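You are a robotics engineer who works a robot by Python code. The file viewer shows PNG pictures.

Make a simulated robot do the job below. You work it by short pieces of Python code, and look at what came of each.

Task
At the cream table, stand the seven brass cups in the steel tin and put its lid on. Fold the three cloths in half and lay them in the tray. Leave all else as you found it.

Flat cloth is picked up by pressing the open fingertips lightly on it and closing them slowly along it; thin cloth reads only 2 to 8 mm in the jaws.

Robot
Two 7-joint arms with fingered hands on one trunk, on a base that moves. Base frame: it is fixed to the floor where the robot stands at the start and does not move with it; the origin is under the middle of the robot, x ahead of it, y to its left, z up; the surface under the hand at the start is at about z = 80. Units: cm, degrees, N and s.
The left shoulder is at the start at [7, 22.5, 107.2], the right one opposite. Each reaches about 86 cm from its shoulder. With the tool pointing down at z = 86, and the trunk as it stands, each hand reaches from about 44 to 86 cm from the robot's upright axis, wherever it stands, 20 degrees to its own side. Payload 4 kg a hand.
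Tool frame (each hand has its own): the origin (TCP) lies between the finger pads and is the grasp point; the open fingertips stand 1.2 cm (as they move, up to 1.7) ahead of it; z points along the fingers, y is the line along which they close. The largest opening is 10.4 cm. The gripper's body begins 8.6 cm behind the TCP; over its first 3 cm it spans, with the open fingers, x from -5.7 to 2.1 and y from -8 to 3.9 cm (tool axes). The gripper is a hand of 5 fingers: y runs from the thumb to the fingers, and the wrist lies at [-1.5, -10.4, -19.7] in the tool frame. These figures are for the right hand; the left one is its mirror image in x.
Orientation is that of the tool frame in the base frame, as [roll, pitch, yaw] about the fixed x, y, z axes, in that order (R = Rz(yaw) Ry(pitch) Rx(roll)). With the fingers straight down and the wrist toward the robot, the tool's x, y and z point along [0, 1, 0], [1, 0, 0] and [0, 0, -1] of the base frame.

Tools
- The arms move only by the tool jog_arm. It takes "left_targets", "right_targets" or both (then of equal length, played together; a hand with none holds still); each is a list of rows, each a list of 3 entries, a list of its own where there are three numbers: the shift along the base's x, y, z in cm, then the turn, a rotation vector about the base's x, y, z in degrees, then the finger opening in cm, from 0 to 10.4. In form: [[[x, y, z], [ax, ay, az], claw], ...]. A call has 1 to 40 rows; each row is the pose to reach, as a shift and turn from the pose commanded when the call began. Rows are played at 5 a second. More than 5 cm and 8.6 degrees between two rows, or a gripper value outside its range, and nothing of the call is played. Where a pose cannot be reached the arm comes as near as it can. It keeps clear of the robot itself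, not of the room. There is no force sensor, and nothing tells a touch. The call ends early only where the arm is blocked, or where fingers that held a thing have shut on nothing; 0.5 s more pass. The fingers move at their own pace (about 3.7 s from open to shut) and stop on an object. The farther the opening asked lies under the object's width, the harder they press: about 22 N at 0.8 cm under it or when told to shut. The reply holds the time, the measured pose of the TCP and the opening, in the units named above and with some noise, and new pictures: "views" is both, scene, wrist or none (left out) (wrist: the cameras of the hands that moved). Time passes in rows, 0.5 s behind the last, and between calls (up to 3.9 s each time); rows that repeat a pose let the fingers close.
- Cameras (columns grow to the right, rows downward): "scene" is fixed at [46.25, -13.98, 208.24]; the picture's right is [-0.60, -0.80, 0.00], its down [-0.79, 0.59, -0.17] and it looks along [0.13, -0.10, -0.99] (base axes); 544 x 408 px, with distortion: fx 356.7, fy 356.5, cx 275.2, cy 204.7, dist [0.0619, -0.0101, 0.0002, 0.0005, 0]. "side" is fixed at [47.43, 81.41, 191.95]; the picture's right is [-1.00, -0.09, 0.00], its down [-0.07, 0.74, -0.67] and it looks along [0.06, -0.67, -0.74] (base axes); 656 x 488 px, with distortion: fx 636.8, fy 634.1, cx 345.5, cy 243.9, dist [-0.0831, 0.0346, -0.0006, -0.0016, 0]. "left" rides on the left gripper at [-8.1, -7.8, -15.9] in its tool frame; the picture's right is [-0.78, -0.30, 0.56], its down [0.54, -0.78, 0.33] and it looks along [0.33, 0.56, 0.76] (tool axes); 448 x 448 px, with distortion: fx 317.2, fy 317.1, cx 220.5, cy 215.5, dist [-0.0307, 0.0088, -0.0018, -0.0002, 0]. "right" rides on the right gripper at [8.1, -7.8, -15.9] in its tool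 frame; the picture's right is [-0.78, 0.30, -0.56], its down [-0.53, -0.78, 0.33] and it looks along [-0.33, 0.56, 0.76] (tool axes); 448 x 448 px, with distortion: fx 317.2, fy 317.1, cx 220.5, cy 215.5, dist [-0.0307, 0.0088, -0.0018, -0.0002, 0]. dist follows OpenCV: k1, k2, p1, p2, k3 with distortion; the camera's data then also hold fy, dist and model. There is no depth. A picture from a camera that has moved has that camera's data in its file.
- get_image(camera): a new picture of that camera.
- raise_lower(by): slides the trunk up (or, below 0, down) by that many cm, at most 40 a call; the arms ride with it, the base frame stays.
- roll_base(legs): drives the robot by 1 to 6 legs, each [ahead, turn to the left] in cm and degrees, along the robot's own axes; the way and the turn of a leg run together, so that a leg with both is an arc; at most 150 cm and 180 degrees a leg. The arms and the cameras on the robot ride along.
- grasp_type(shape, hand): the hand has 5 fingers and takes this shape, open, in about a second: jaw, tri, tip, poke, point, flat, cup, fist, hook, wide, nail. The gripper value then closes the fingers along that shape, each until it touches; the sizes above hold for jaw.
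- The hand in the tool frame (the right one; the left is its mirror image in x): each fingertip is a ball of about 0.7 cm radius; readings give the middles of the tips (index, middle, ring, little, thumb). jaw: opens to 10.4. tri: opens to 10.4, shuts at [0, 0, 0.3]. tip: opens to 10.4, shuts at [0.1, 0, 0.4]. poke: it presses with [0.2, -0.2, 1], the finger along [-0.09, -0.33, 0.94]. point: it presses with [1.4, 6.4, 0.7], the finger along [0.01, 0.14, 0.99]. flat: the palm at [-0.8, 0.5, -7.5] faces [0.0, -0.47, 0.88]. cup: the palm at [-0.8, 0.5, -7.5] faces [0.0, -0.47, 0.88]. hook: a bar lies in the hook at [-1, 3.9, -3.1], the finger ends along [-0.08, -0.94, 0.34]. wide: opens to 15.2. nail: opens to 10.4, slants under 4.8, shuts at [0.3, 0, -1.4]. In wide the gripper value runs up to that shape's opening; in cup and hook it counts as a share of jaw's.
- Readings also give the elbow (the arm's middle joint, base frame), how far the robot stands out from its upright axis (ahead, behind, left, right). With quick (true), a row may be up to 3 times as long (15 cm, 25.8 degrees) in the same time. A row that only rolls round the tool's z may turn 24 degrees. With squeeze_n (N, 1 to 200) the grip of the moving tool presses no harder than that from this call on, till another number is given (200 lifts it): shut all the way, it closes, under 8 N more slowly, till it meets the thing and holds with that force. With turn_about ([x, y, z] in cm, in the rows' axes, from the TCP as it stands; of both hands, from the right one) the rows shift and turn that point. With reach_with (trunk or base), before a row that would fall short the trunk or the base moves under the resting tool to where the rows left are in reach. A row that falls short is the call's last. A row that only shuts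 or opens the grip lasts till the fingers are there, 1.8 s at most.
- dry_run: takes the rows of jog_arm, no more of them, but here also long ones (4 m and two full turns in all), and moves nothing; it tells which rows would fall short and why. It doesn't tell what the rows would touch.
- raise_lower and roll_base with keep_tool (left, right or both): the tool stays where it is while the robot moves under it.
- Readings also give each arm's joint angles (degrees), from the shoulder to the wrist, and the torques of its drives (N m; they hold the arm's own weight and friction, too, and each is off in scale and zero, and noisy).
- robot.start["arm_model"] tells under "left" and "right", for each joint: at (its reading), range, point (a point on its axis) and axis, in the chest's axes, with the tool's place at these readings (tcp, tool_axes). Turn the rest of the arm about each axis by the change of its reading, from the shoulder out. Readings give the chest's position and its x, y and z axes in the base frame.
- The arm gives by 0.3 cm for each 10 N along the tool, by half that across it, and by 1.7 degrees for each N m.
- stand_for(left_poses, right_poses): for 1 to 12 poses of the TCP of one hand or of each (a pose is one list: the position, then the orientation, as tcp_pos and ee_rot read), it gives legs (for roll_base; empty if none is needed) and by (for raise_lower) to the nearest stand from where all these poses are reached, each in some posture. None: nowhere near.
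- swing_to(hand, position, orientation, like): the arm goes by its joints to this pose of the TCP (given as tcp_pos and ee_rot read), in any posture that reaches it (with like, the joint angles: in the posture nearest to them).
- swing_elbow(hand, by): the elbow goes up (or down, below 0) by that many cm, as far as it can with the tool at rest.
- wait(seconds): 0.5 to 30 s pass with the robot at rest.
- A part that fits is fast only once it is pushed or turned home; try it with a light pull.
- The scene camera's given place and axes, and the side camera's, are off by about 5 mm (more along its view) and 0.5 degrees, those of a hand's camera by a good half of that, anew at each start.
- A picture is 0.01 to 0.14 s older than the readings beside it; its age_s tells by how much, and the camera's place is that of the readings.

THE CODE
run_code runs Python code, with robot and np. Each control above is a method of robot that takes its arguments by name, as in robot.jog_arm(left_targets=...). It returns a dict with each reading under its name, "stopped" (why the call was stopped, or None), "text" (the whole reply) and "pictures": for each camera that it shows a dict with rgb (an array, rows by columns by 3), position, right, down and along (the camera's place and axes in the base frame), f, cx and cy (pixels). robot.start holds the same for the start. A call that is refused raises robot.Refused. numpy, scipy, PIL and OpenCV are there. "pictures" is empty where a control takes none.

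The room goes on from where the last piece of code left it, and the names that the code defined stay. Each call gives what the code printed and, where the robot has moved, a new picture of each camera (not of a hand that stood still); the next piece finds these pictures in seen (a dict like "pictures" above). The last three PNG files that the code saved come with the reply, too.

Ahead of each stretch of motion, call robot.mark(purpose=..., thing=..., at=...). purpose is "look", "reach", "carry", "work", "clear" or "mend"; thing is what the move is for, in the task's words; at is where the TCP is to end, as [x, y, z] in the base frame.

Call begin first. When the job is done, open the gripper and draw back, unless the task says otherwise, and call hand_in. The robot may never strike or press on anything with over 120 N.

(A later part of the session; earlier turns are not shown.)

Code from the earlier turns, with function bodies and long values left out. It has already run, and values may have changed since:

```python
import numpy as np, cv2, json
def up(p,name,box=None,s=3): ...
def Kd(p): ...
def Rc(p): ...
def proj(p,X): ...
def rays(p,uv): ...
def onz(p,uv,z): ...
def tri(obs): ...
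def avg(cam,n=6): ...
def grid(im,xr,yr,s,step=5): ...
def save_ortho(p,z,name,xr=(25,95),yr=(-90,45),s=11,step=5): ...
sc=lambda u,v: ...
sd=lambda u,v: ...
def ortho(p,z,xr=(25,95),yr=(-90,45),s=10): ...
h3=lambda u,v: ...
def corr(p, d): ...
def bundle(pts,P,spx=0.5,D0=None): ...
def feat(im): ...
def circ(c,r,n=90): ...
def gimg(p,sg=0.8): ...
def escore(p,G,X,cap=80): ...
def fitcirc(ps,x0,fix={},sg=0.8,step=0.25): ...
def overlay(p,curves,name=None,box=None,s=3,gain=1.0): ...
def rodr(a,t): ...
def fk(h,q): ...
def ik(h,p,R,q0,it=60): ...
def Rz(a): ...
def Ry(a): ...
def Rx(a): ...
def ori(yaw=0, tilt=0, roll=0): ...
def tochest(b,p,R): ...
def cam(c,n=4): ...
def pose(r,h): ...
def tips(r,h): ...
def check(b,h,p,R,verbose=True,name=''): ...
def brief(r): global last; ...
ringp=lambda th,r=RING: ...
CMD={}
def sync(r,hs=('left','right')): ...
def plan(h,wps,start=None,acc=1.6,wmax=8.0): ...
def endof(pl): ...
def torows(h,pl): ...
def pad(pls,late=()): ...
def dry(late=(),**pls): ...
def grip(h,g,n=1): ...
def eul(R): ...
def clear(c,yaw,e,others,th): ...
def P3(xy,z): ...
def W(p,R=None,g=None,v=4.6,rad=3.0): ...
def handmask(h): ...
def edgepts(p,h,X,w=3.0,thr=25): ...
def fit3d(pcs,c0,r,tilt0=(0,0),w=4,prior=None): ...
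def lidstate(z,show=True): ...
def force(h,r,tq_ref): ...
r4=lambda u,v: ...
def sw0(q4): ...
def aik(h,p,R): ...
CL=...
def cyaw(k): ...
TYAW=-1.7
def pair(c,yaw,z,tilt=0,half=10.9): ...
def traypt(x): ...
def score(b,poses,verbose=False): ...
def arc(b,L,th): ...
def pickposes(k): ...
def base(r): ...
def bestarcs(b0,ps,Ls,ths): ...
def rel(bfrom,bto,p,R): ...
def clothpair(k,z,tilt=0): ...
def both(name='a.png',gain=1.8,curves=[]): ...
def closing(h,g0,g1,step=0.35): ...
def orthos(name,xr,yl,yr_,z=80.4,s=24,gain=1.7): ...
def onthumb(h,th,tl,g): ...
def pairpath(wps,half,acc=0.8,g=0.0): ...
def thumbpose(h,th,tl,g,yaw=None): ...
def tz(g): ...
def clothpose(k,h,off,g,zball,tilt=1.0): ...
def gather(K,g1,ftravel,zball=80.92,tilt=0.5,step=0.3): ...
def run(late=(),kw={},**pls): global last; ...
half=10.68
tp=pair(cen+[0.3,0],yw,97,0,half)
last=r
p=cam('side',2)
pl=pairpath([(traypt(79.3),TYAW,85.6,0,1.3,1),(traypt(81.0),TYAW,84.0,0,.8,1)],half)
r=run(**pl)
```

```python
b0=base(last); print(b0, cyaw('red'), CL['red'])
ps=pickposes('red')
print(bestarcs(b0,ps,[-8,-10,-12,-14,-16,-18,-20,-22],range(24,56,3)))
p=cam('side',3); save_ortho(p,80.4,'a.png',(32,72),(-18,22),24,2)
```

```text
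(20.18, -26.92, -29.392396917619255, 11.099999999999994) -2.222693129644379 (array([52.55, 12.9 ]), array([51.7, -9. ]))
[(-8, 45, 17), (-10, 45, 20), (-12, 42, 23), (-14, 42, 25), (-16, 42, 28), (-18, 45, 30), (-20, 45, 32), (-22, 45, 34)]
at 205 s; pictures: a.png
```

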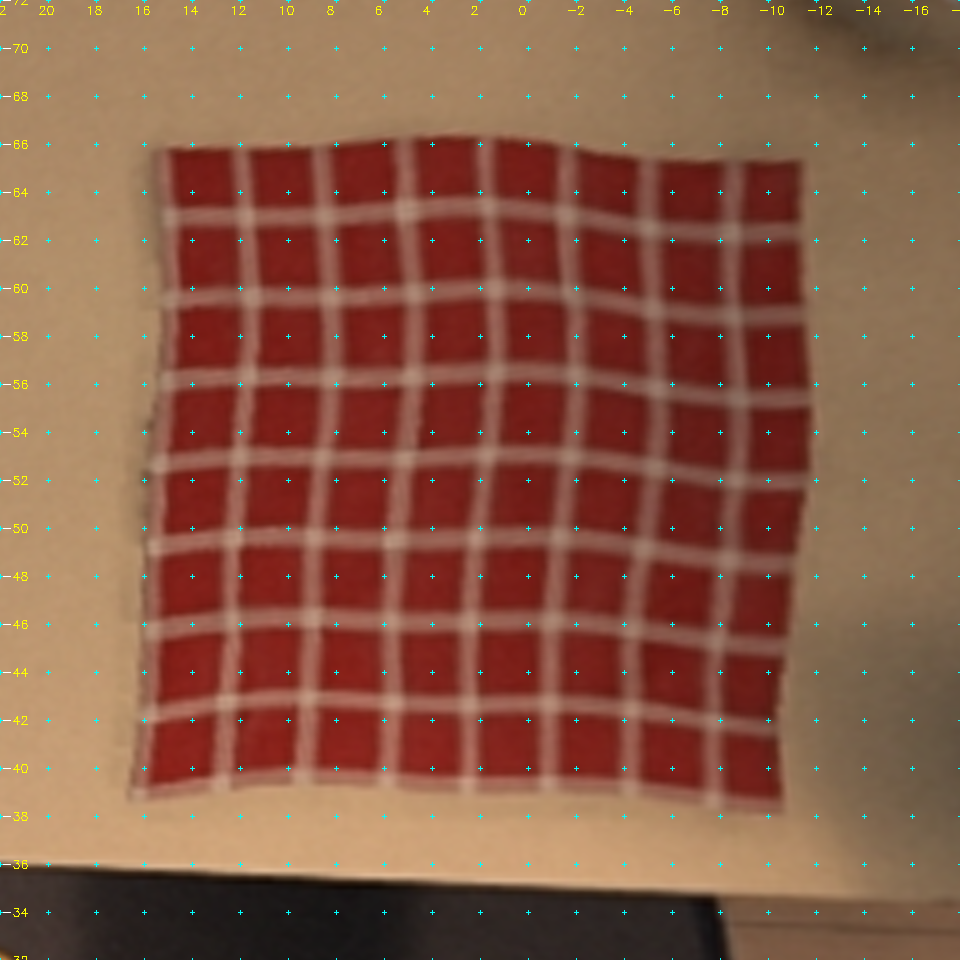

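```python
LEG=(-16,42); b1=arc(b0,*LEG); print(np.round(b1,1))
pre={}
for h in CMD:
    p,R,g=clothpose('red',h,0.5,10.4,80.85,1.0); p=p.copy(); p[2]=92.5
    pre[h]=rel(b0,b1,p,R); print(h,pre[h][0],[rel(arc(b0,LEG[0]*a,LEG[1]*a),b0,*pre[h])[0].round(0).tolist()[:2] for a in (0.25,0.5,0.75,1)])
pl={}
u=Rz(TYAW)[:,0]
for h in CMD:
    p0=CMD[h]['p'];R0=CMD[h]['R']
    a=[(p0+u*0.5*(i+1)/4,R0,0.8+2.4*(i+1)/4) for i in range(4)]
    b=plan(h,[W(a[-1][0]+[0,0,6.0],R0,3.6,v=1.8,rad=2.5),W(pre[h][0],pre[h][1],10.4,v=3.2)],start=endof(a))
    pl[h]=a+b; print(len(pl[h]))
print(dry(**pl)['text'][:100])
```

```text
[  4.7 -24.6  12.6  11.1]
left [ 81.21 -31.39  92.5 ] [[77.0, -19.0], [71.0, -7.0], [63.0, 4.0], [53.0, 13.0]]
right [ 65.93 -47.1   92.5 ] [[65.0, -37.0], [63.0, -27.0], [58.0, -17.0], [52.0, -9.0]]
16
17
dry: every row is in reach
left fingertips at the last pose, as now bent (base frame): [[81.3, -32.7, 92.2], [82.5, -31.5, 92.2], [82.7, -29.3, 99.0], [83.6, -28.5, 99.6], [81.0, -31.3, 92.5]]
right fingertips at the last pose, as now bent (base frame): [[67.1, -47.0, 92.2], [65.8, -48.2, 92.2], [63.9, -48.7, 99.1], [63.1, -49.6, 99.6], [65.7, -46.8, 92.4]]
every row is in reach
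left fingertips at the last pose, as now bent (base frame): [[81.3, -32.7, 92.
at 205 s; pictures: scene, side
```

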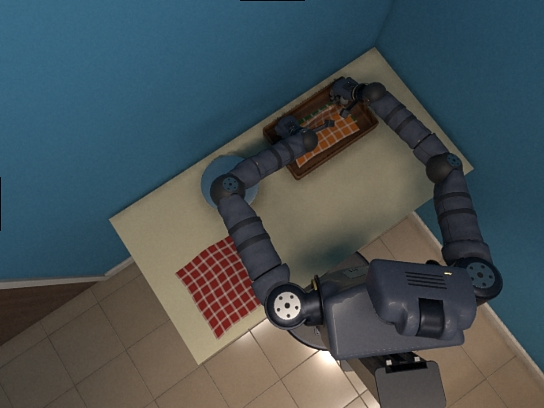

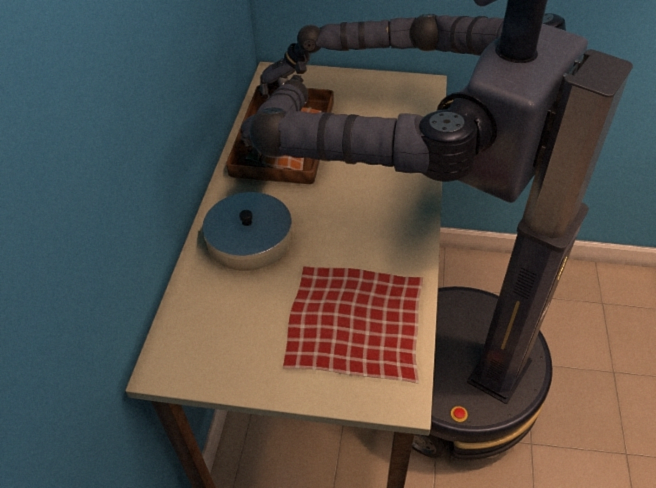

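```python
pl={}
for h in CMD:
    p0=CMD[h]['p'];R0=CMD[h]['R']
    a=[(p0+u*0.5*(i+1)/4,R0,0.9+2.3*(i+1)/4) for i in range(4)]
    b=plan(h,[W(a[-1][0]+[0,0,6.5],R0,3.8,v=1.6,rad=2.5),W(pre[h][0]+[0,0,1],pre[h][1],10.4,v=3.0)],start=endof(a))
    pl[h]=a+b
robot.mark(purpose='clear',thing='orange cloth',at=list(pre['right'][0]+[0,0,1]))
r=run(**pl)
both('a.png',1.7)
```

```text
t 209.2 rows 18 left at [ 81.24 -31.39  93.53] err [ 0.03 -0.    0.03] [0.   0.   0.02] gap 10.09 q [ 102.   63. -114.  110.   67.  -43.   38.] elb [65.5, 6.2, 120.7]
t 209.2 rows 18 right at [ 65.93 -47.1   93.49] err [ 0.   -0.   -0.01] [-0.13 -0.15  0.02] gap 9.84 q [  74.    9.  -83.  104.   37. -104.   96.] elb [41.3, -68.2, 109.3]
at 209 s; pictures: scene, right, left, side, a.png
```

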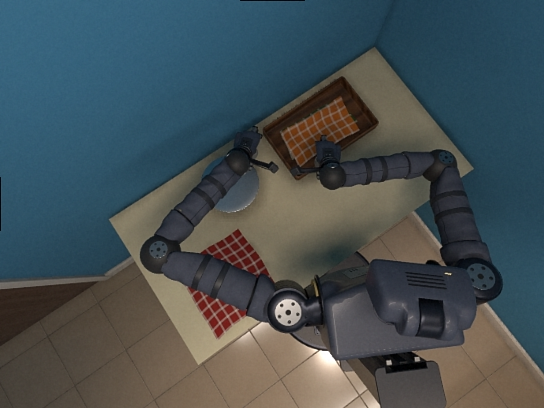

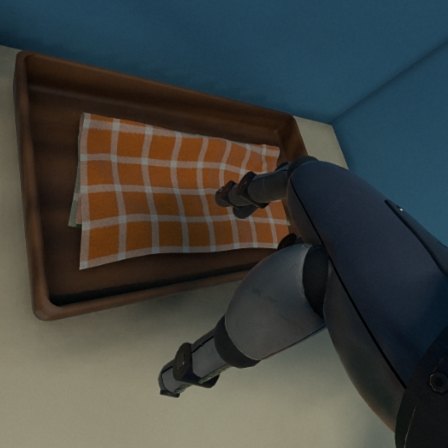

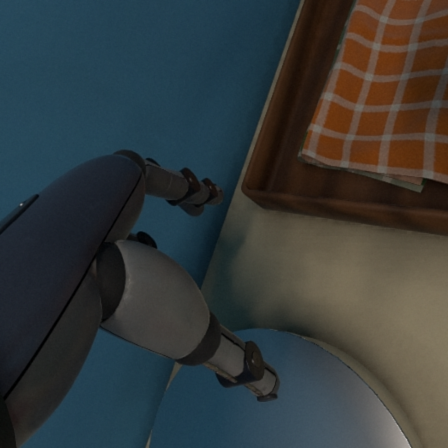

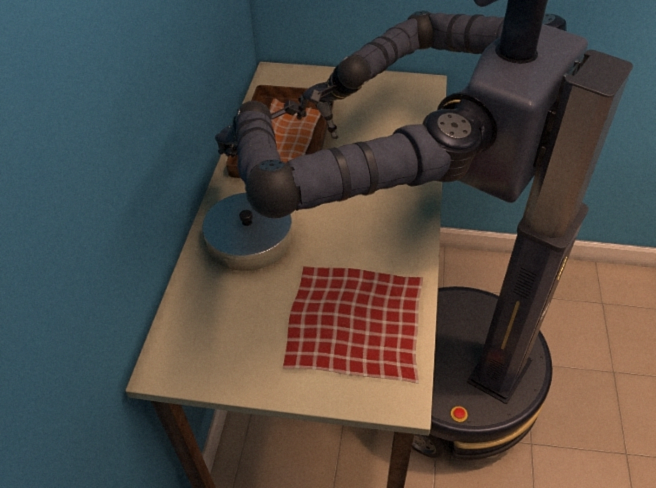

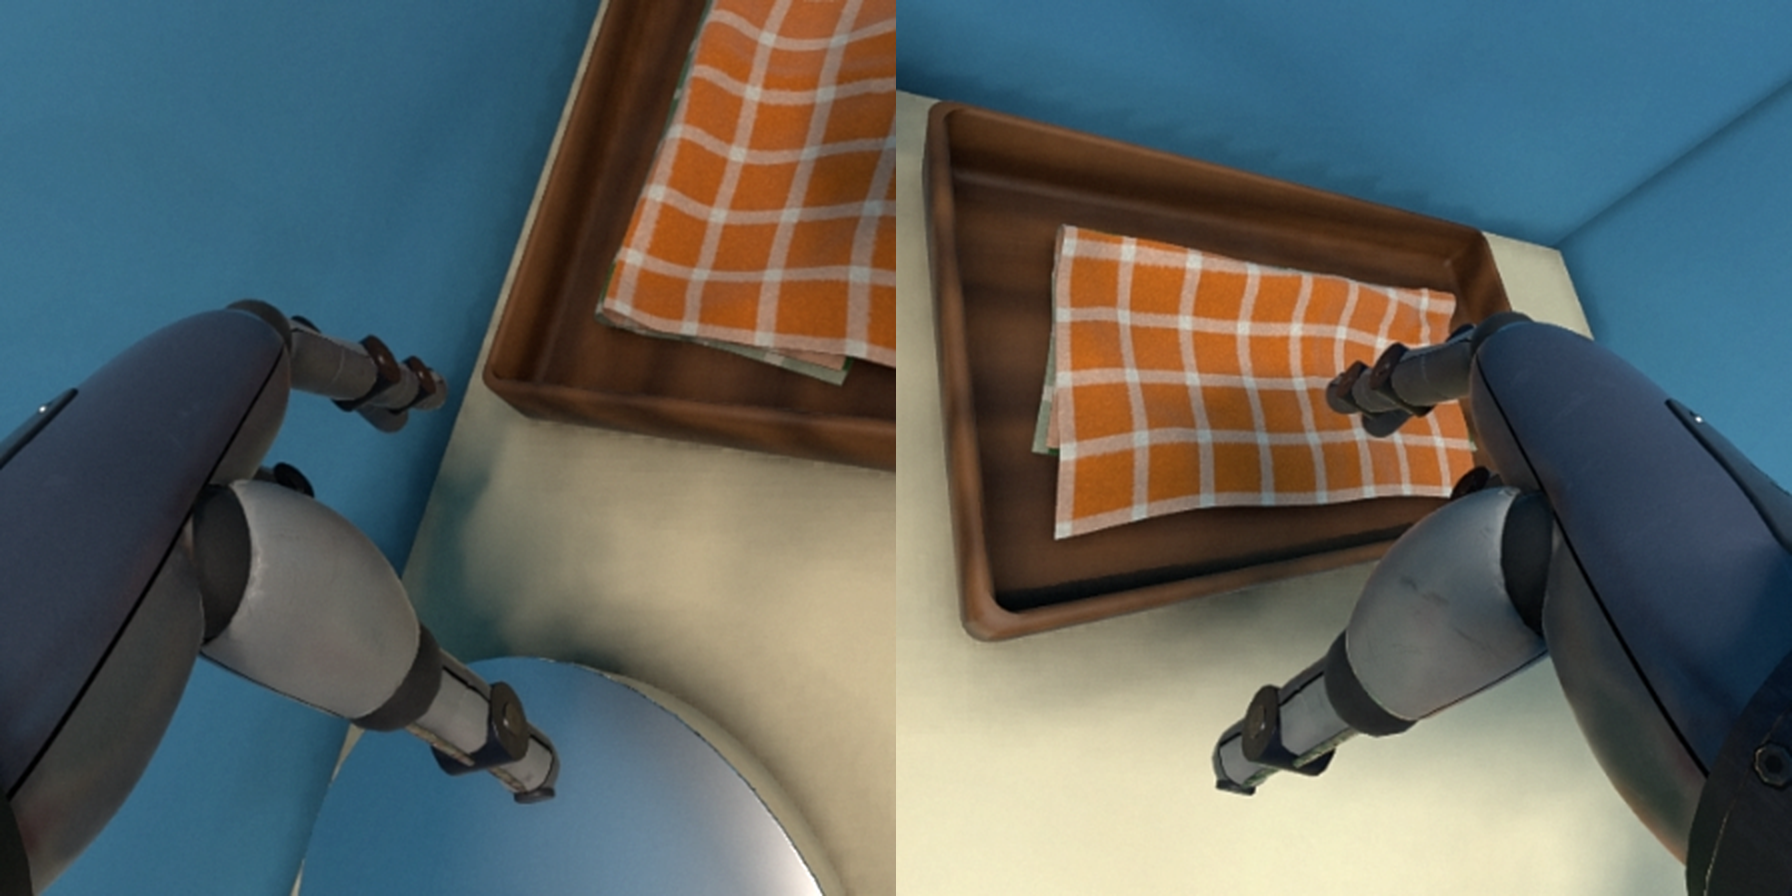

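```python
pL=cam('left',4);pR=cam('right',4)
overlay(pR,[],'a.png',(40,90,160,290),5,2.0)
overlay(pL,[],'b.png',(280,100,448,220),6,2.2)
save_ortho(pR,81.5,'c.png',(62,90),(-78,-38),24,2)
```

```text
at 209 s; pictures: a.png, b.png, c.png
```

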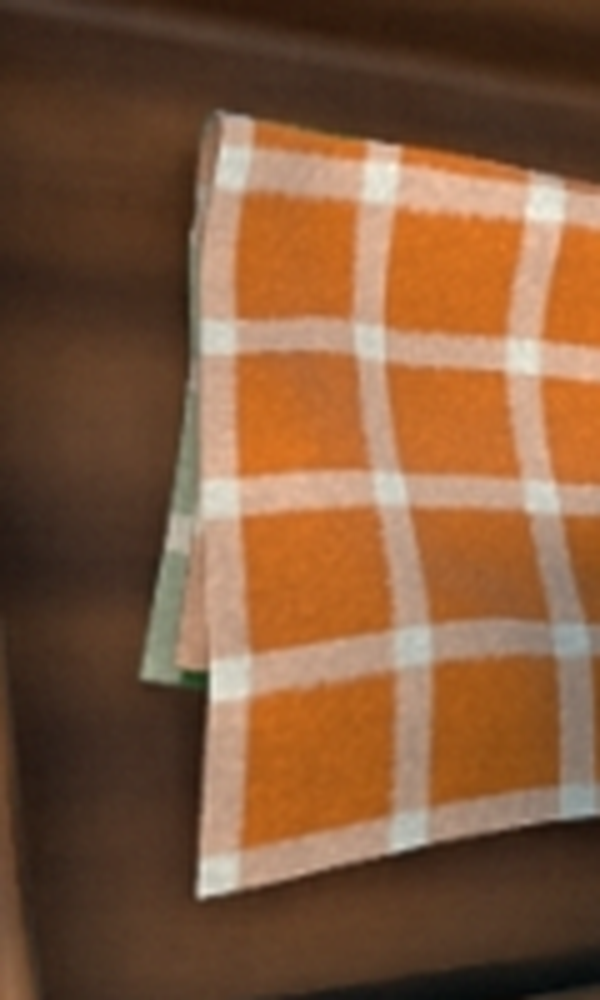

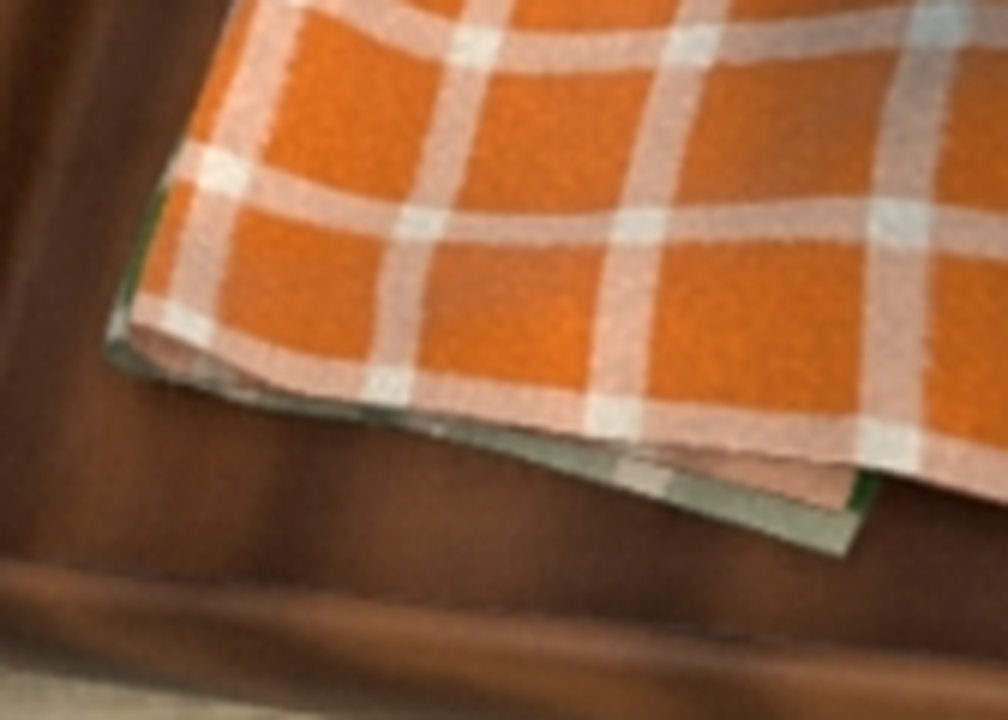

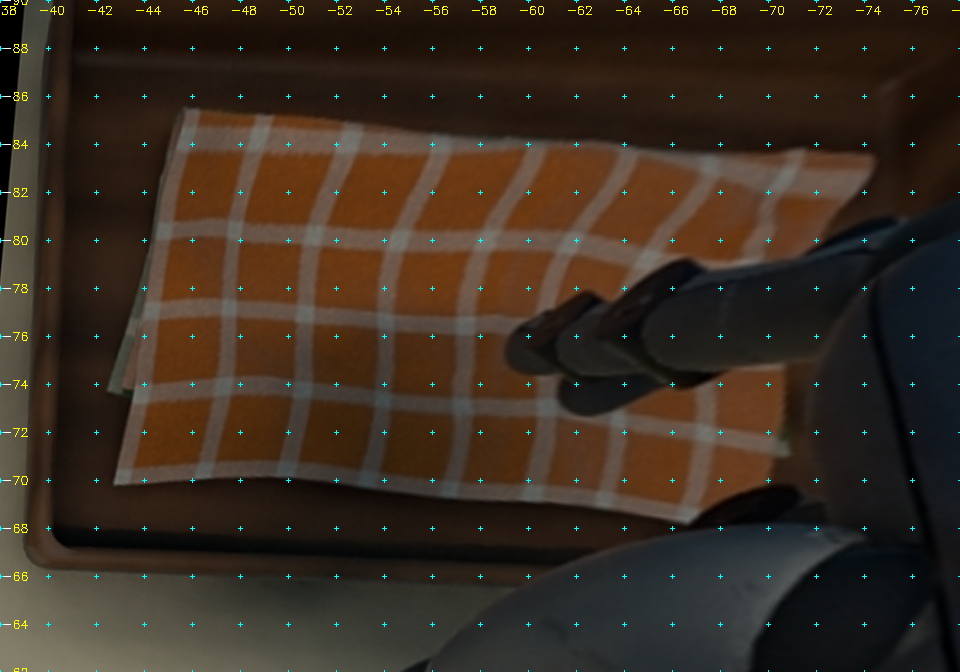

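```python
import copy
def camat(p,h,pos,R):
    p0,R0=pose(last,h); q=dict(p); D=R@R0.T
    q['position']=pos+D@(np.array(p['position'])-p0)
    for k in ('right','down','along'): q[k]=D@np.array(p[k])
    return q
qL=camat(pL,'left',np.array([52.28,-57.48,96.95]),tp['left'][1]); qR=camat(pR,'right',np.array([50.18,-78.74,96.98]),tp['right'][1])
print('green top R',tri([(qL,(615/2,217/2)),(qR,(145.5,125))]))
print('green low R',tri([(qL,(611/2,262/2)),(qR,(125.5,125))]))
print('green low edge',onz(qL,np.array([(611,262),(560,305),(500,357),(447,402)])/2,80.9).round(1).tolist())
print('green top edge',onz(qL,np.array([(615,217),(560,268),(497,315),(470,348),(425,390)])/2,81.3).round(1).tolist())
def fa(x,y): return (40+x/5,90+y/5)
def fb(x,y): return (280+x/6,100+y/6)
for n,a,b in [('o low corner',(176,668),(846,511)),('g top corner',(141,681),(846,556)),('s2,1',(229,680),(888,445)),('s3,1',(219,497),(613,418)),('s4,1',(218,337),(388,385)),('s5,1',(232,168),(187,322)),('s2,2',(414,645),(898,222)),('s3,2',(390,491),(640,224)),('s4,2',(369,340),(420,224)),('s5,2',(379,180),(222,172)),('s2,3',(572,638),(940,22)),('s3,3',(540,496),(692,45)),('s4,3',(522,356),(476,46))]:
    X,e=tri([(pR,fa(*a)),(pL,fb(*b))]); print(n,X.round(2),e)
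print('orange top edge',onz(pR,np.array([(80,270),(122,259),(156,253.5),(186,253),(214,251),(237,249),(259,248.5)]),81.0).round(1).tolist())
ps_=cam('scene',4); save_ortho(ps_,81.0,'a.png',(62,90),(-78,-38),24,2)
```

```text
green top R (array([ 70.68, -71.13,  81.57]), [array([0.3, 0.3]), array([ 0.2, -0.3])])
green low R (array([ 69.34, -69.19,  80.64]), [array([-0.7, -0.9]), array([-0.7,  0.9])])
green low edge [[69.0, -69.1, 80.9], [69.3, -65.2, 80.9], [69.5, -60.3, 80.9], [69.9, -55.8, 80.9]]
green top edge [[71.0, -71.2, 81.3], [71.1, -66.8, 81.3], [72.0, -62.0, 81.3], [71.5, -59.2, 81.3], [71.6, -55.1, 81.3]]
o low corner [ 73.9  -43.11  81.1 ] [array([-0.5,  0.6]), array([-0.6, -0.7])]
g top corner [ 73.85 -42.61  80.69] [array([-0.5,  0.5]), array([-0.5, -0.6])]
s2,1 [ 73.45 -43.84  81.61] [array([-0.3,  0.4]), array([-0.3, -0.4])]
s3,1 [ 76.98 -44.27  81.5 ] [array([-0.5,  0.6]), array([-0.5, -0.6])]
s4,1 [ 80.38 -44.86  81.34] [array([-0.4,  0.5]), array([-0.4, -0.5])]
s5,1 [ 83.39 -45.34  82.56] [array([-0.2,  0.3]), array([-0.2, -0.3])]
s2,2 [ 73.78 -47.25  81.65] [array([-0.4,  0.6]), array([-0.5, -0.6])]
s3,2 [ 77.19 -47.67  81.18] [array([-0.2,  0.3]), array([-0.3, -0.3])]
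s4,2 [ 80.54 -47.9   81.14] [array([-0.4,  0.5]), array([-0.4, -0.5])]
s5,2 [ 83.58 -48.32  82.34] [array([-0.3,  0.4]), array([-0.4, -0.4])]
s2,3 [ 73.69 -50.6   81.5 ] [array([-0.5,  0.6]), array([-0.6, -0.7])]
s3,3 [ 76.98 -50.83  81.19] [array([-0.4,  0.5]), array([-0.4, -0.6])]
s4,3 [ 80.26 -51.19  81.22] [array([-0.4,  0.4]), array([-0.4, -0.5])]
orange top edge [[69.8, -42.9, 81.0], [70.2, -46.7, 81.0], [70.2, -50.2, 81.0], [69.7, -53.6, 81.0], [69.4, -57.2, 81.0], [69.1, -60.6, 81.0], [68.7, -64.1, 81.0]]
at 209 s; pictures: a.png
```

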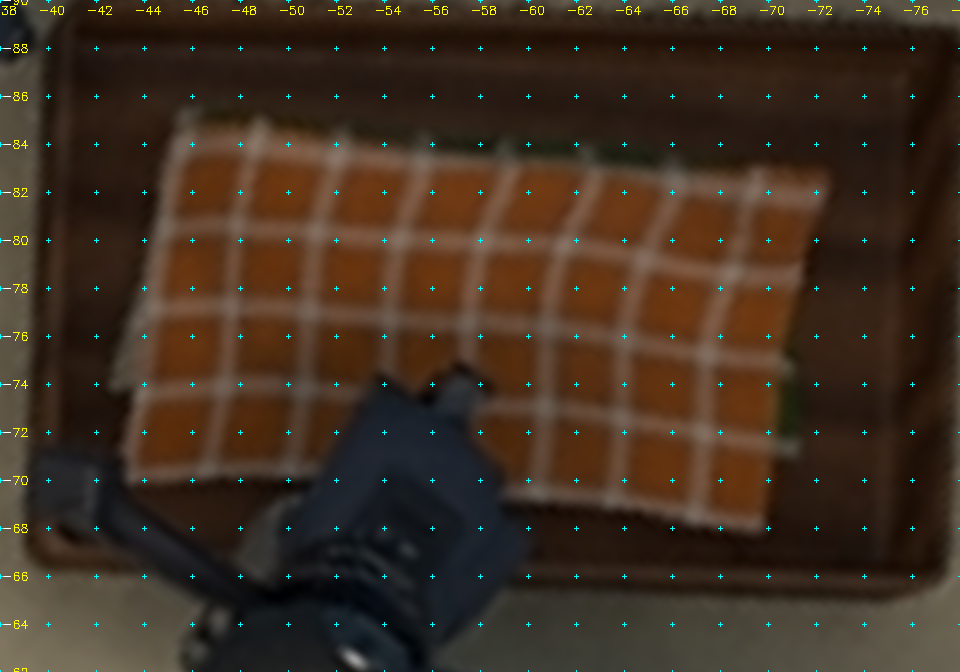

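```python
p0,R0=pose(last,'right')
def ontool(uv,x=0.0):
    rr=rays(pR,np.array(uv))@R0; o=(np.array(pR['position'])-p0)@R0
    return (o+rr*((x-o[0])/rr[:,0])[:,None]).round(2)
print('tips tool',((tips(last,'right')-p0)@R0).round(2))
print('axis',ontool([(172,381),(192,367),(232,341),(280,305)]).tolist())
print('back',ontool([(172,397),(205,388),(220,372),(245,368),(262,360),(322,328)]).tolist())
print('front',ontool([(160,370),(182,345),(218,327),(228,305),(262,260)]).tolist())
cs=[p0+(R0@np.array([0,y,z]))[None] for y,z in [(-6,0.2)]]
overlay(pR,[],'a.png',(140,230,340,420),5,2.0)
for toe,tl in [(5,18),(14,18),(20,18),(14,12)]:
    ps=[{'left':thumbpose('left',(x,-47,z),tl,10.4,TYAW-toe)[:2],'right':thumbpose('right',(x-1.5,-66,z),tl,10.4,TYAW+toe)[:2]} for x,z in [(69.2,81.3),(72.5,81.5),(70,89)]]
    print(toe,tl,round(score(b0,ps)),[ (ps[0][h][0]+ps[0][h][1]@np.array([s*8.1,-7.8,-15.9])).round(1).tolist() for h,s in [('left',-1),('right',1)]],[ (ps[0][h][0]+ps[0][h][1]@np.array([0,5.9,0.3])).round(1).tolist() for h in CMD])
```

```text
tips tool [[ 0.87  5.87  0.27]
 [-0.84  5.84  0.31]
 [-2.53 -0.71 -5.53]
 [-3.75 -0.87 -6.15]
 [-0.02 -6.02  0.2 ]]
axis [[0.0, -6.09, 0.39], [0.0, -5.34, -1.17], [0.0, -4.14, -3.92], [0.0, -2.76, -6.55]]
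back [[0.0, -6.8, -0.19], [0.0, -6.17, -2.87], [0.0, -5.47, -3.66], [0.0, -5.25, -5.28], [0.0, -4.93, -6.18], [0.0, -3.87, -8.82]]
front [[0.0, -5.63, 2.3], [0.0, -4.23, 0.7], [0.0, -3.4, -2.42], [0.0, -2.28, -2.73], [0.0, -0.13, -4.59]]
5 18 25 [[57.2, -50.5, 94.5], [65.5, -58.4, 97.7]] [[76.9, -55.4, 84.3], [76.7, -72.9, 84.3]]
14 18 24 [[56.8, -48.6, 94.5], [64.3, -58.9, 97.7]] [[75.5, -56.5, 84.3], [77.7, -71.4, 84.3]]
20 18 24 [[56.7, -47.3, 94.5], [63.6, -59.3, 97.7]] [[74.5, -57.1, 84.3], [78.2, -70.4, 84.3]]
14 12 26 [[58.2, -49.0, 95.7], [66.0, -58.5, 97.8]] [[75.7, -56.6, 83.4], [78.0, -71.4, 83.4]]
at 209 s; pictures: a.png
```

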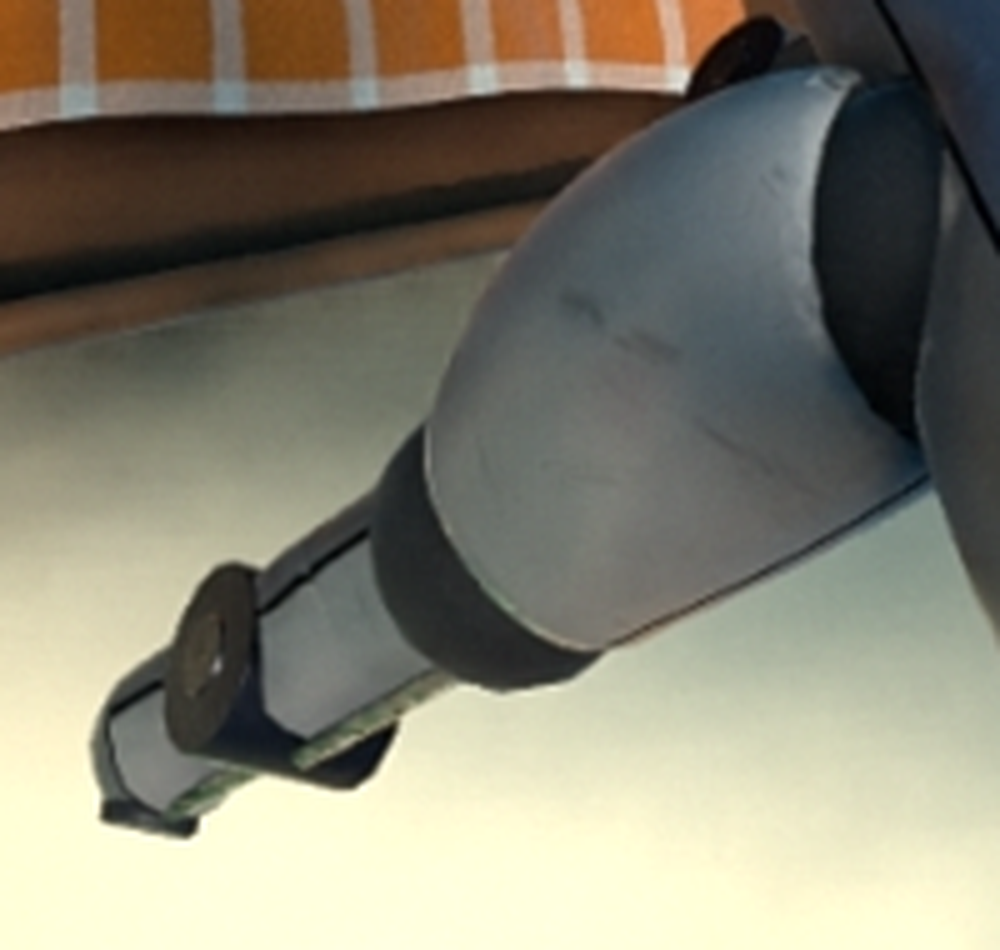

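```python
R0=np.array([[0,1,0],[1,0,0],[0,0,-1.]])
import types
used=set()
for k,v in list(globals().items()):
    if isinstance(v,types.FunctionType) and v.__globals__ is globals():
        def names(c):
            s=set(c.co_names)
            for x in c.co_consts:
                if isinstance(x,types.CodeType): s|=names(x)
            return s
        used|={(n,k) for n in names(v.__code__) if n in globals() and not callable(globals()[n]) and not isinstance(globals()[n],types.ModuleType)}
dd={}
for n,k in used: dd.setdefault(n,[]).append(k)
print(dd)
for toe,tl in [(5,16),(10,16),(14,16),(20,16)]:
    ps=[{'left':thumbpose('left',(x,-47,z),tl,10.4,TYAW-toe)[:2],'right':thumbpose('right',(x-1.5,-66,z),tl,10.4,TYAW+toe)[:2]} for x,z in [(69.2,81.3),(72.5,81.5),(70,89)]]
    print(toe,tl,round(score(b0,ps)),[ (ps[0][h][0]+ps[0][h][1]@np.array([s*8.1,-7.8,-15.9])).round(1).tolist() for h,s in [('left',-1),('right',1)]],[ (ps[0][h][0]+ps[0][h][1]@np.array([0,5.9,0.3])).round(1).tolist() for h in CMD])
```

```text
{'YAW': ['onthumb'], 'CMD': ['closing', 'pad', 'run', 'grip', 'pairpath', 'sync', 'gather', 'plan', 'torows'], 'CL': ['gather', 'clothpose', 'clothpair', 'pickposes', 'cyaw'], 'x': ['fitcirc', 'bundle', 'fit3d'], 'last': ['run', 'camat', 'gather', 'brief'], 'p0': ['ontool'], 'c_': ['circ', 'ortho', 'aik', 'handmask', 'rays', 'edgepts', 'escore'], 'T': ['plan', 'fit3d', 'aik', 'ik', 'tochest', 'force', 'corr', 'proj', 'edgepts', 'camat', 'run', 'tips', 'torows', 'ortho', 'pairpath'], 'HM': ['edgepts'], 'robot': ['avg', 'dry', 'run'], 'R0': ['ontool', 'ori'], 'q4s': ['aik'], 'cams': ['bundle'], 'TIN': ['lidstate', 'ringp', 'clear'], 'OFF': ['gather'], 'TRAY': ['traypt'], 'PH': ['aik'], 'RIN': ['clear'], 'PT': ['pairpath'], 'TYAW': ['thumbpose', 'traypt'], 'TOE':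 ['pairpath', 'pair', 'thumbpose', 'clothpose'], '_M': ['fk', 'aik', 'ik', 'check'], 'sig': ['bundle'], 'dS': ['aik'], 'Z': ['aik'], 'RC': ['clear'], 'D': ['cam'], 'QL': ['check'], 'pR': ['ontool']}
5 16 24 [[62.0, -54.3, 96.3], [61.0, -58.3, 96.3]] [[80.5, -48.3, 84.5], [79.0, -65.3, 84.5]]
10 16 24 [[61.4, -53.7, 96.3], [60.3, -58.9, 96.3]] [[80.3, -49.3, 84.5], [78.9, -64.4, 84.5]]
14 16 24 [[61.0, -53.1, 96.3], [59.8, -59.4, 96.3]] [[80.1, -50.1, 84.5], [78.8, -63.6, 84.5]]
20 16 24 [[60.4, -52.2, 96.3], [59.2, -60.3, 96.3]] [[79.7, -51.2, 84.5], [78.5, -62.4, 84.5]]
at 209 s; pictures: none, as the robot has not moved
```

```python
TT={'left':TYAW-15,'right':TYAW+15}; TL=17
TH0={'left':np.array([69.2,-47.0]),'right':np.array([67.75,-65.8])}
pl={}
for h in CMD:
    A=thumbpose(h,P3(TH0[h]+[0.4,0],88.0),TL,10.4,TT[h]); B=thumbpose(h,P3(TH0[h]+[0.1,0],82.1),TL,10.4,TT[h])
    pl[h]=plan(h,[W(A[0],A[1],10.4,v=3.0,rad=2.0),W(B[0],B[1],10.4,v=1.0)],acc=0.8)
pp=pad(pl,())
print([len(v) for v in pl.values()],[round(float(np.linalg.norm(l[0]+l[1]@[-8.1,-7.8,-15.9]-r_[0]-r_[1]@[8.1,-7.8,-15.9])),1) for l,r_ in zip(pp['left'],pp['right'])])
print(dry(**pl)['text'][:60])
```

```text
[14, 17] [6.7, 5.8, 4.8, 3.7, 2.9, 2.5, 2.6, 2.8, 3.1, 4.1, 5.9, 7.1, 7.3, 7.2, 6.9, 6.7, 6.6]
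dry: every row is in reach
left fingertips at the last pose, as now bent (base frame): [[79.7, -51.0, 85.5], [80.4, -49.5, 85.4], [73.2, -45.5, 89.2], [73.2, -44.4, 89.8], [69.3, -47.0, 82.2]]
right fingertips at the last pose, as now bent (base frame): [[78.5, -62.3, 85.5], [79.0, -64.0, 85.4], [71.6, -67.5, 89.2], [71.6, -68.7, 89.8], [67.7, -65.8, 82.2]]
every row is in reach
left fingertips at the last pose, as n
at 209 s; pictures: scene, side
```

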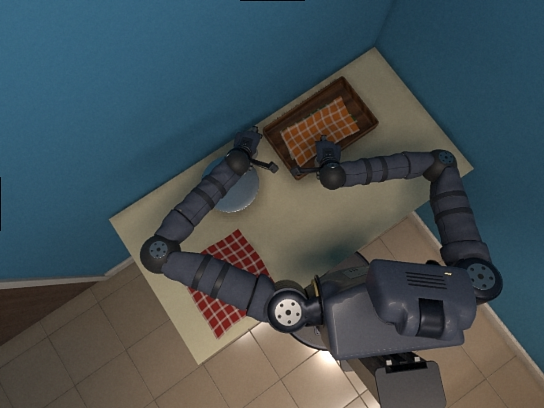

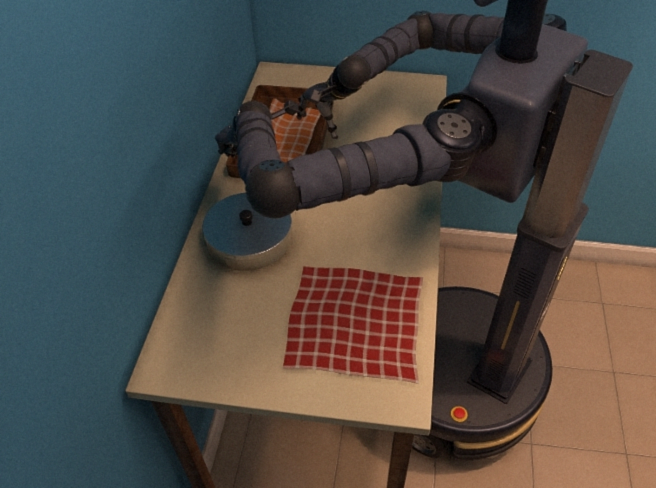

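```python
def camdist(pp): return [round(float(np.linalg.norm(l[0]+l[1]@[-8.1,-7.8,-15.9]-r_[0]-r_[1]@[8.1,-7.8,-15.9])),1) for l,r_ in zip(pp['left'],pp['right'])]
pp=pad(pl,('left',)); cd=camdist(pp); print(cd)
if min(cd)>=6.2:
    robot.mark(purpose='mend',thing='orange cloth',at=list(pl['right'][-1][0]))
    r=run(late=('left',),**pl)
    for h in CMD: print(h,tips(r,h)[[0,1,4]].round(2).tolist())
    both('a.png',1.9)
    orthos('b.png',(62,88),(-60,-38),(-76,-54),z=80.9,s=28,gain=2.0)
```

```text
[7.8, 8.9, 10.6, 11.4, 11.4, 10.7, 9.6, 8.6, 7.6, 6.8, 6.2, 6.5, 6.6, 6.6, 6.6, 6.6, 6.6]
t 213.0 rows 17 left at [ 74.6  -48.58  84.1 ] err [-0.03  0.02  0.01] [-0.07  0.12 -0.  ] gap 10.09 q [  78.   24. -109.  103.   19.  -83.  110.] elb [69.3, -15.2, 111.3]
t 213.0 rows 17 right at [ 73.32 -64.51  84.08] err [ 0.06  0.01 -0.01] [-0.   0.  -0.1] gap 9.84 q [ 72.  35. -95.  82.  59. -20.  21.] elb [30.0, -78.1, 109.3]
left [[79.6, -51.08, 85.48], [80.35, -49.48, 85.41], [69.23, -47.02, 82.15]]
right [[78.66, -62.36, 85.54], [79.04, -64.03, 85.49], [67.78, -65.83, 82.13]]
at 213 s; pictures: scene, right, left, side, a.png, b.png
```

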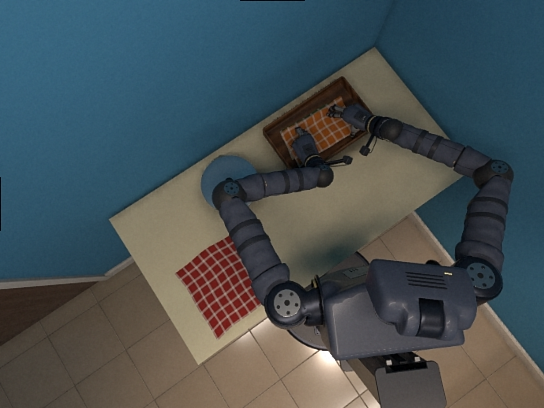

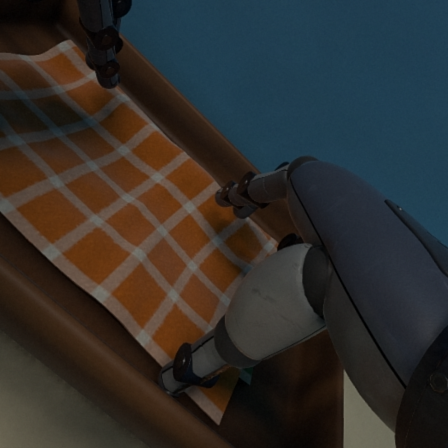

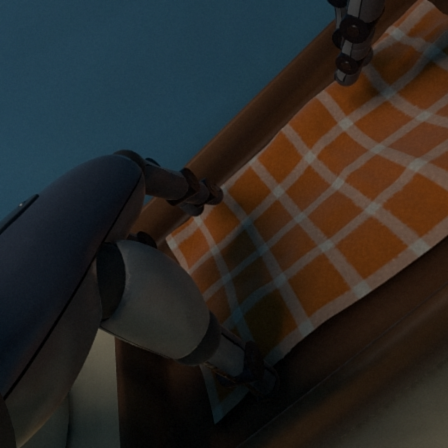

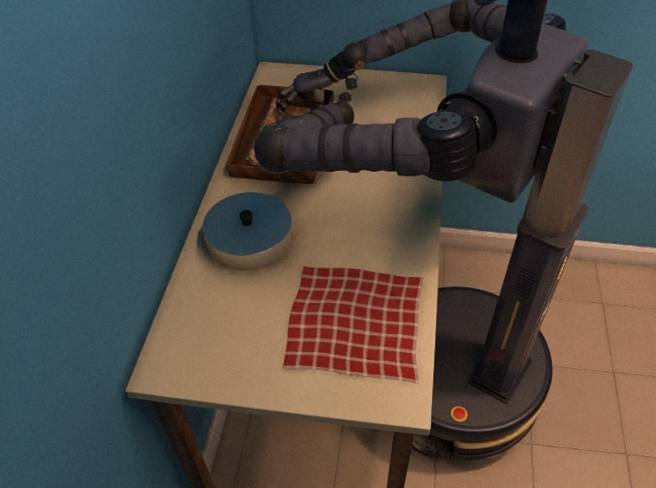

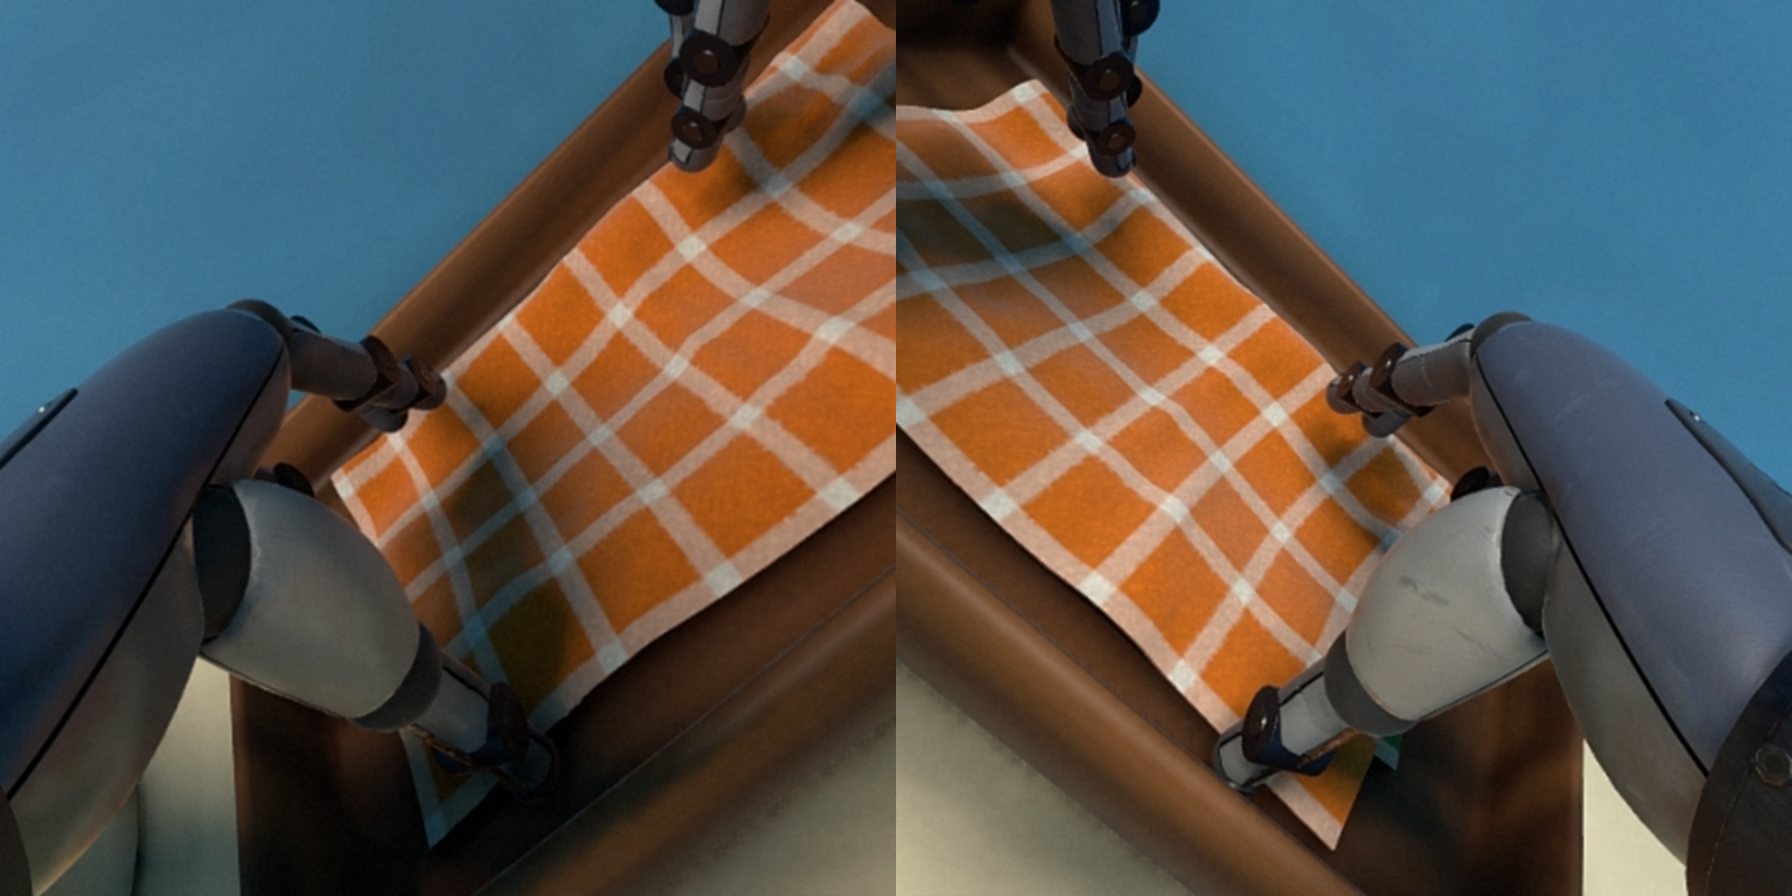

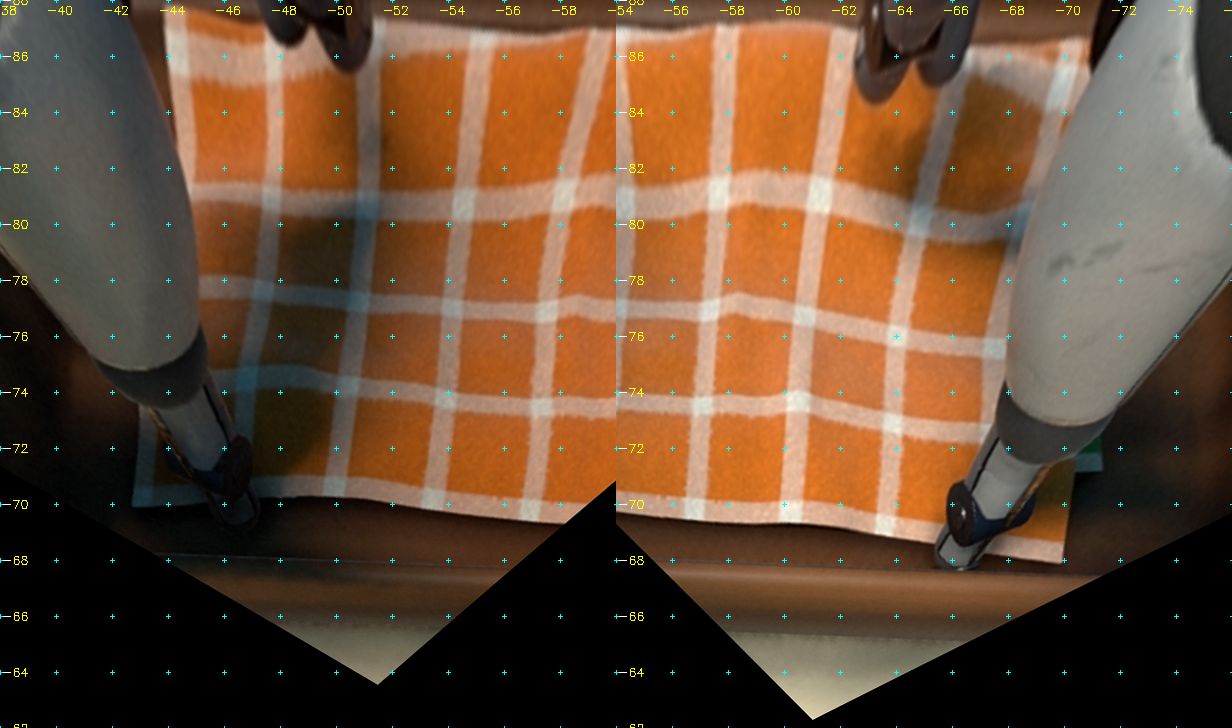

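```python
nL=cam('left',4); nR=cam('right',4)
import cv2
def blob(p,uv,w=5):
    im=cv2.GaussianBlur(p['rgb'].astype(float)[...,2],(0,0),1.0); u0,v0=int(round(uv[0])),int(round(uv[1]))
    for _ in range(2):
        A=im[v0-w:v0+w+1,u0-w:u0+w+1]; Wt=np.clip(A-0.8*A.max(),0,None); yy,xx=np.mgrid[-w:w+1,-w:w+1]
        uu=u0+(Wt*xx).sum()/Wt.sum(); vv=v0+(Wt*yy).sum()/Wt.sum(); u0,v0=int(round(uu)),int(round(vv))
    return (uu,vv)
old={1:(83.5,265),2:(121.5,256),3:(155.5,250.5),4:(186,250),5:(213.5,248),6:(237.5,246.5),7:(258.5,246)}
lf={3:(305,328.5),4:(361,290.5),5:(419,248.5)}; rt={4:(6.5,206),5:(51,251.5),6:(100.5,293.5),7:(143,339)}
for c in range(3,8):
    obs=[(pR,blob(pR,old[c],4))]+([(nL,blob(nL,lf[c]))] if c in lf else [])+([(nR,blob(nR,rt[c],5))] if c in rt and c>4 else [])
    X,e=tri(obs); print(c,X.round(2),e)
print('corner L',tri([(pR,(79.6,269.6)),(nL,(215.5,424))]))
print('corner R',onz(nR,np.array([(220,425.5)]),80.75), onz(nR,np.array([(220,425.5)]),81.0))
overlay(nL,[],'a.png',(180,280,380,448),5,3.0)
overlay(nR,[],'b.png',(80,280,280,448),5,2.3)
```

```text
3 [ 70.49 -50.03  81.2 ] [array([-0.2,  0.5]), array([-0.3, -1. ])]
4 [ 70.06 -53.45  81.19] [array([-0.3,  0.6]), array([-0.4, -1.4])]
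5 [ 69.62 -56.85  81.27] [array([-0.5,  0.6]), array([ 0. , -1.6]), array([ 0.2, -0.4])]
6 [ 69.46 -60.21  81.44] [array([-0.2,  0.4]), array([ 0.9, -0.4])]
7 [ 69.25 -63.61  81.  ] [array([-0.2,  0.4]), array([ 0.9, -0.5])]
corner L (array([ 69.82, -42.85,  81.05]), [array([-0.1,  0.4]), array([-0.1, -0.7])])
corner R [[ 68.01 -70.12  80.75]] [[ 67.88 -69.95  81.  ]]
at 213 s; pictures: a.png, b.png
```

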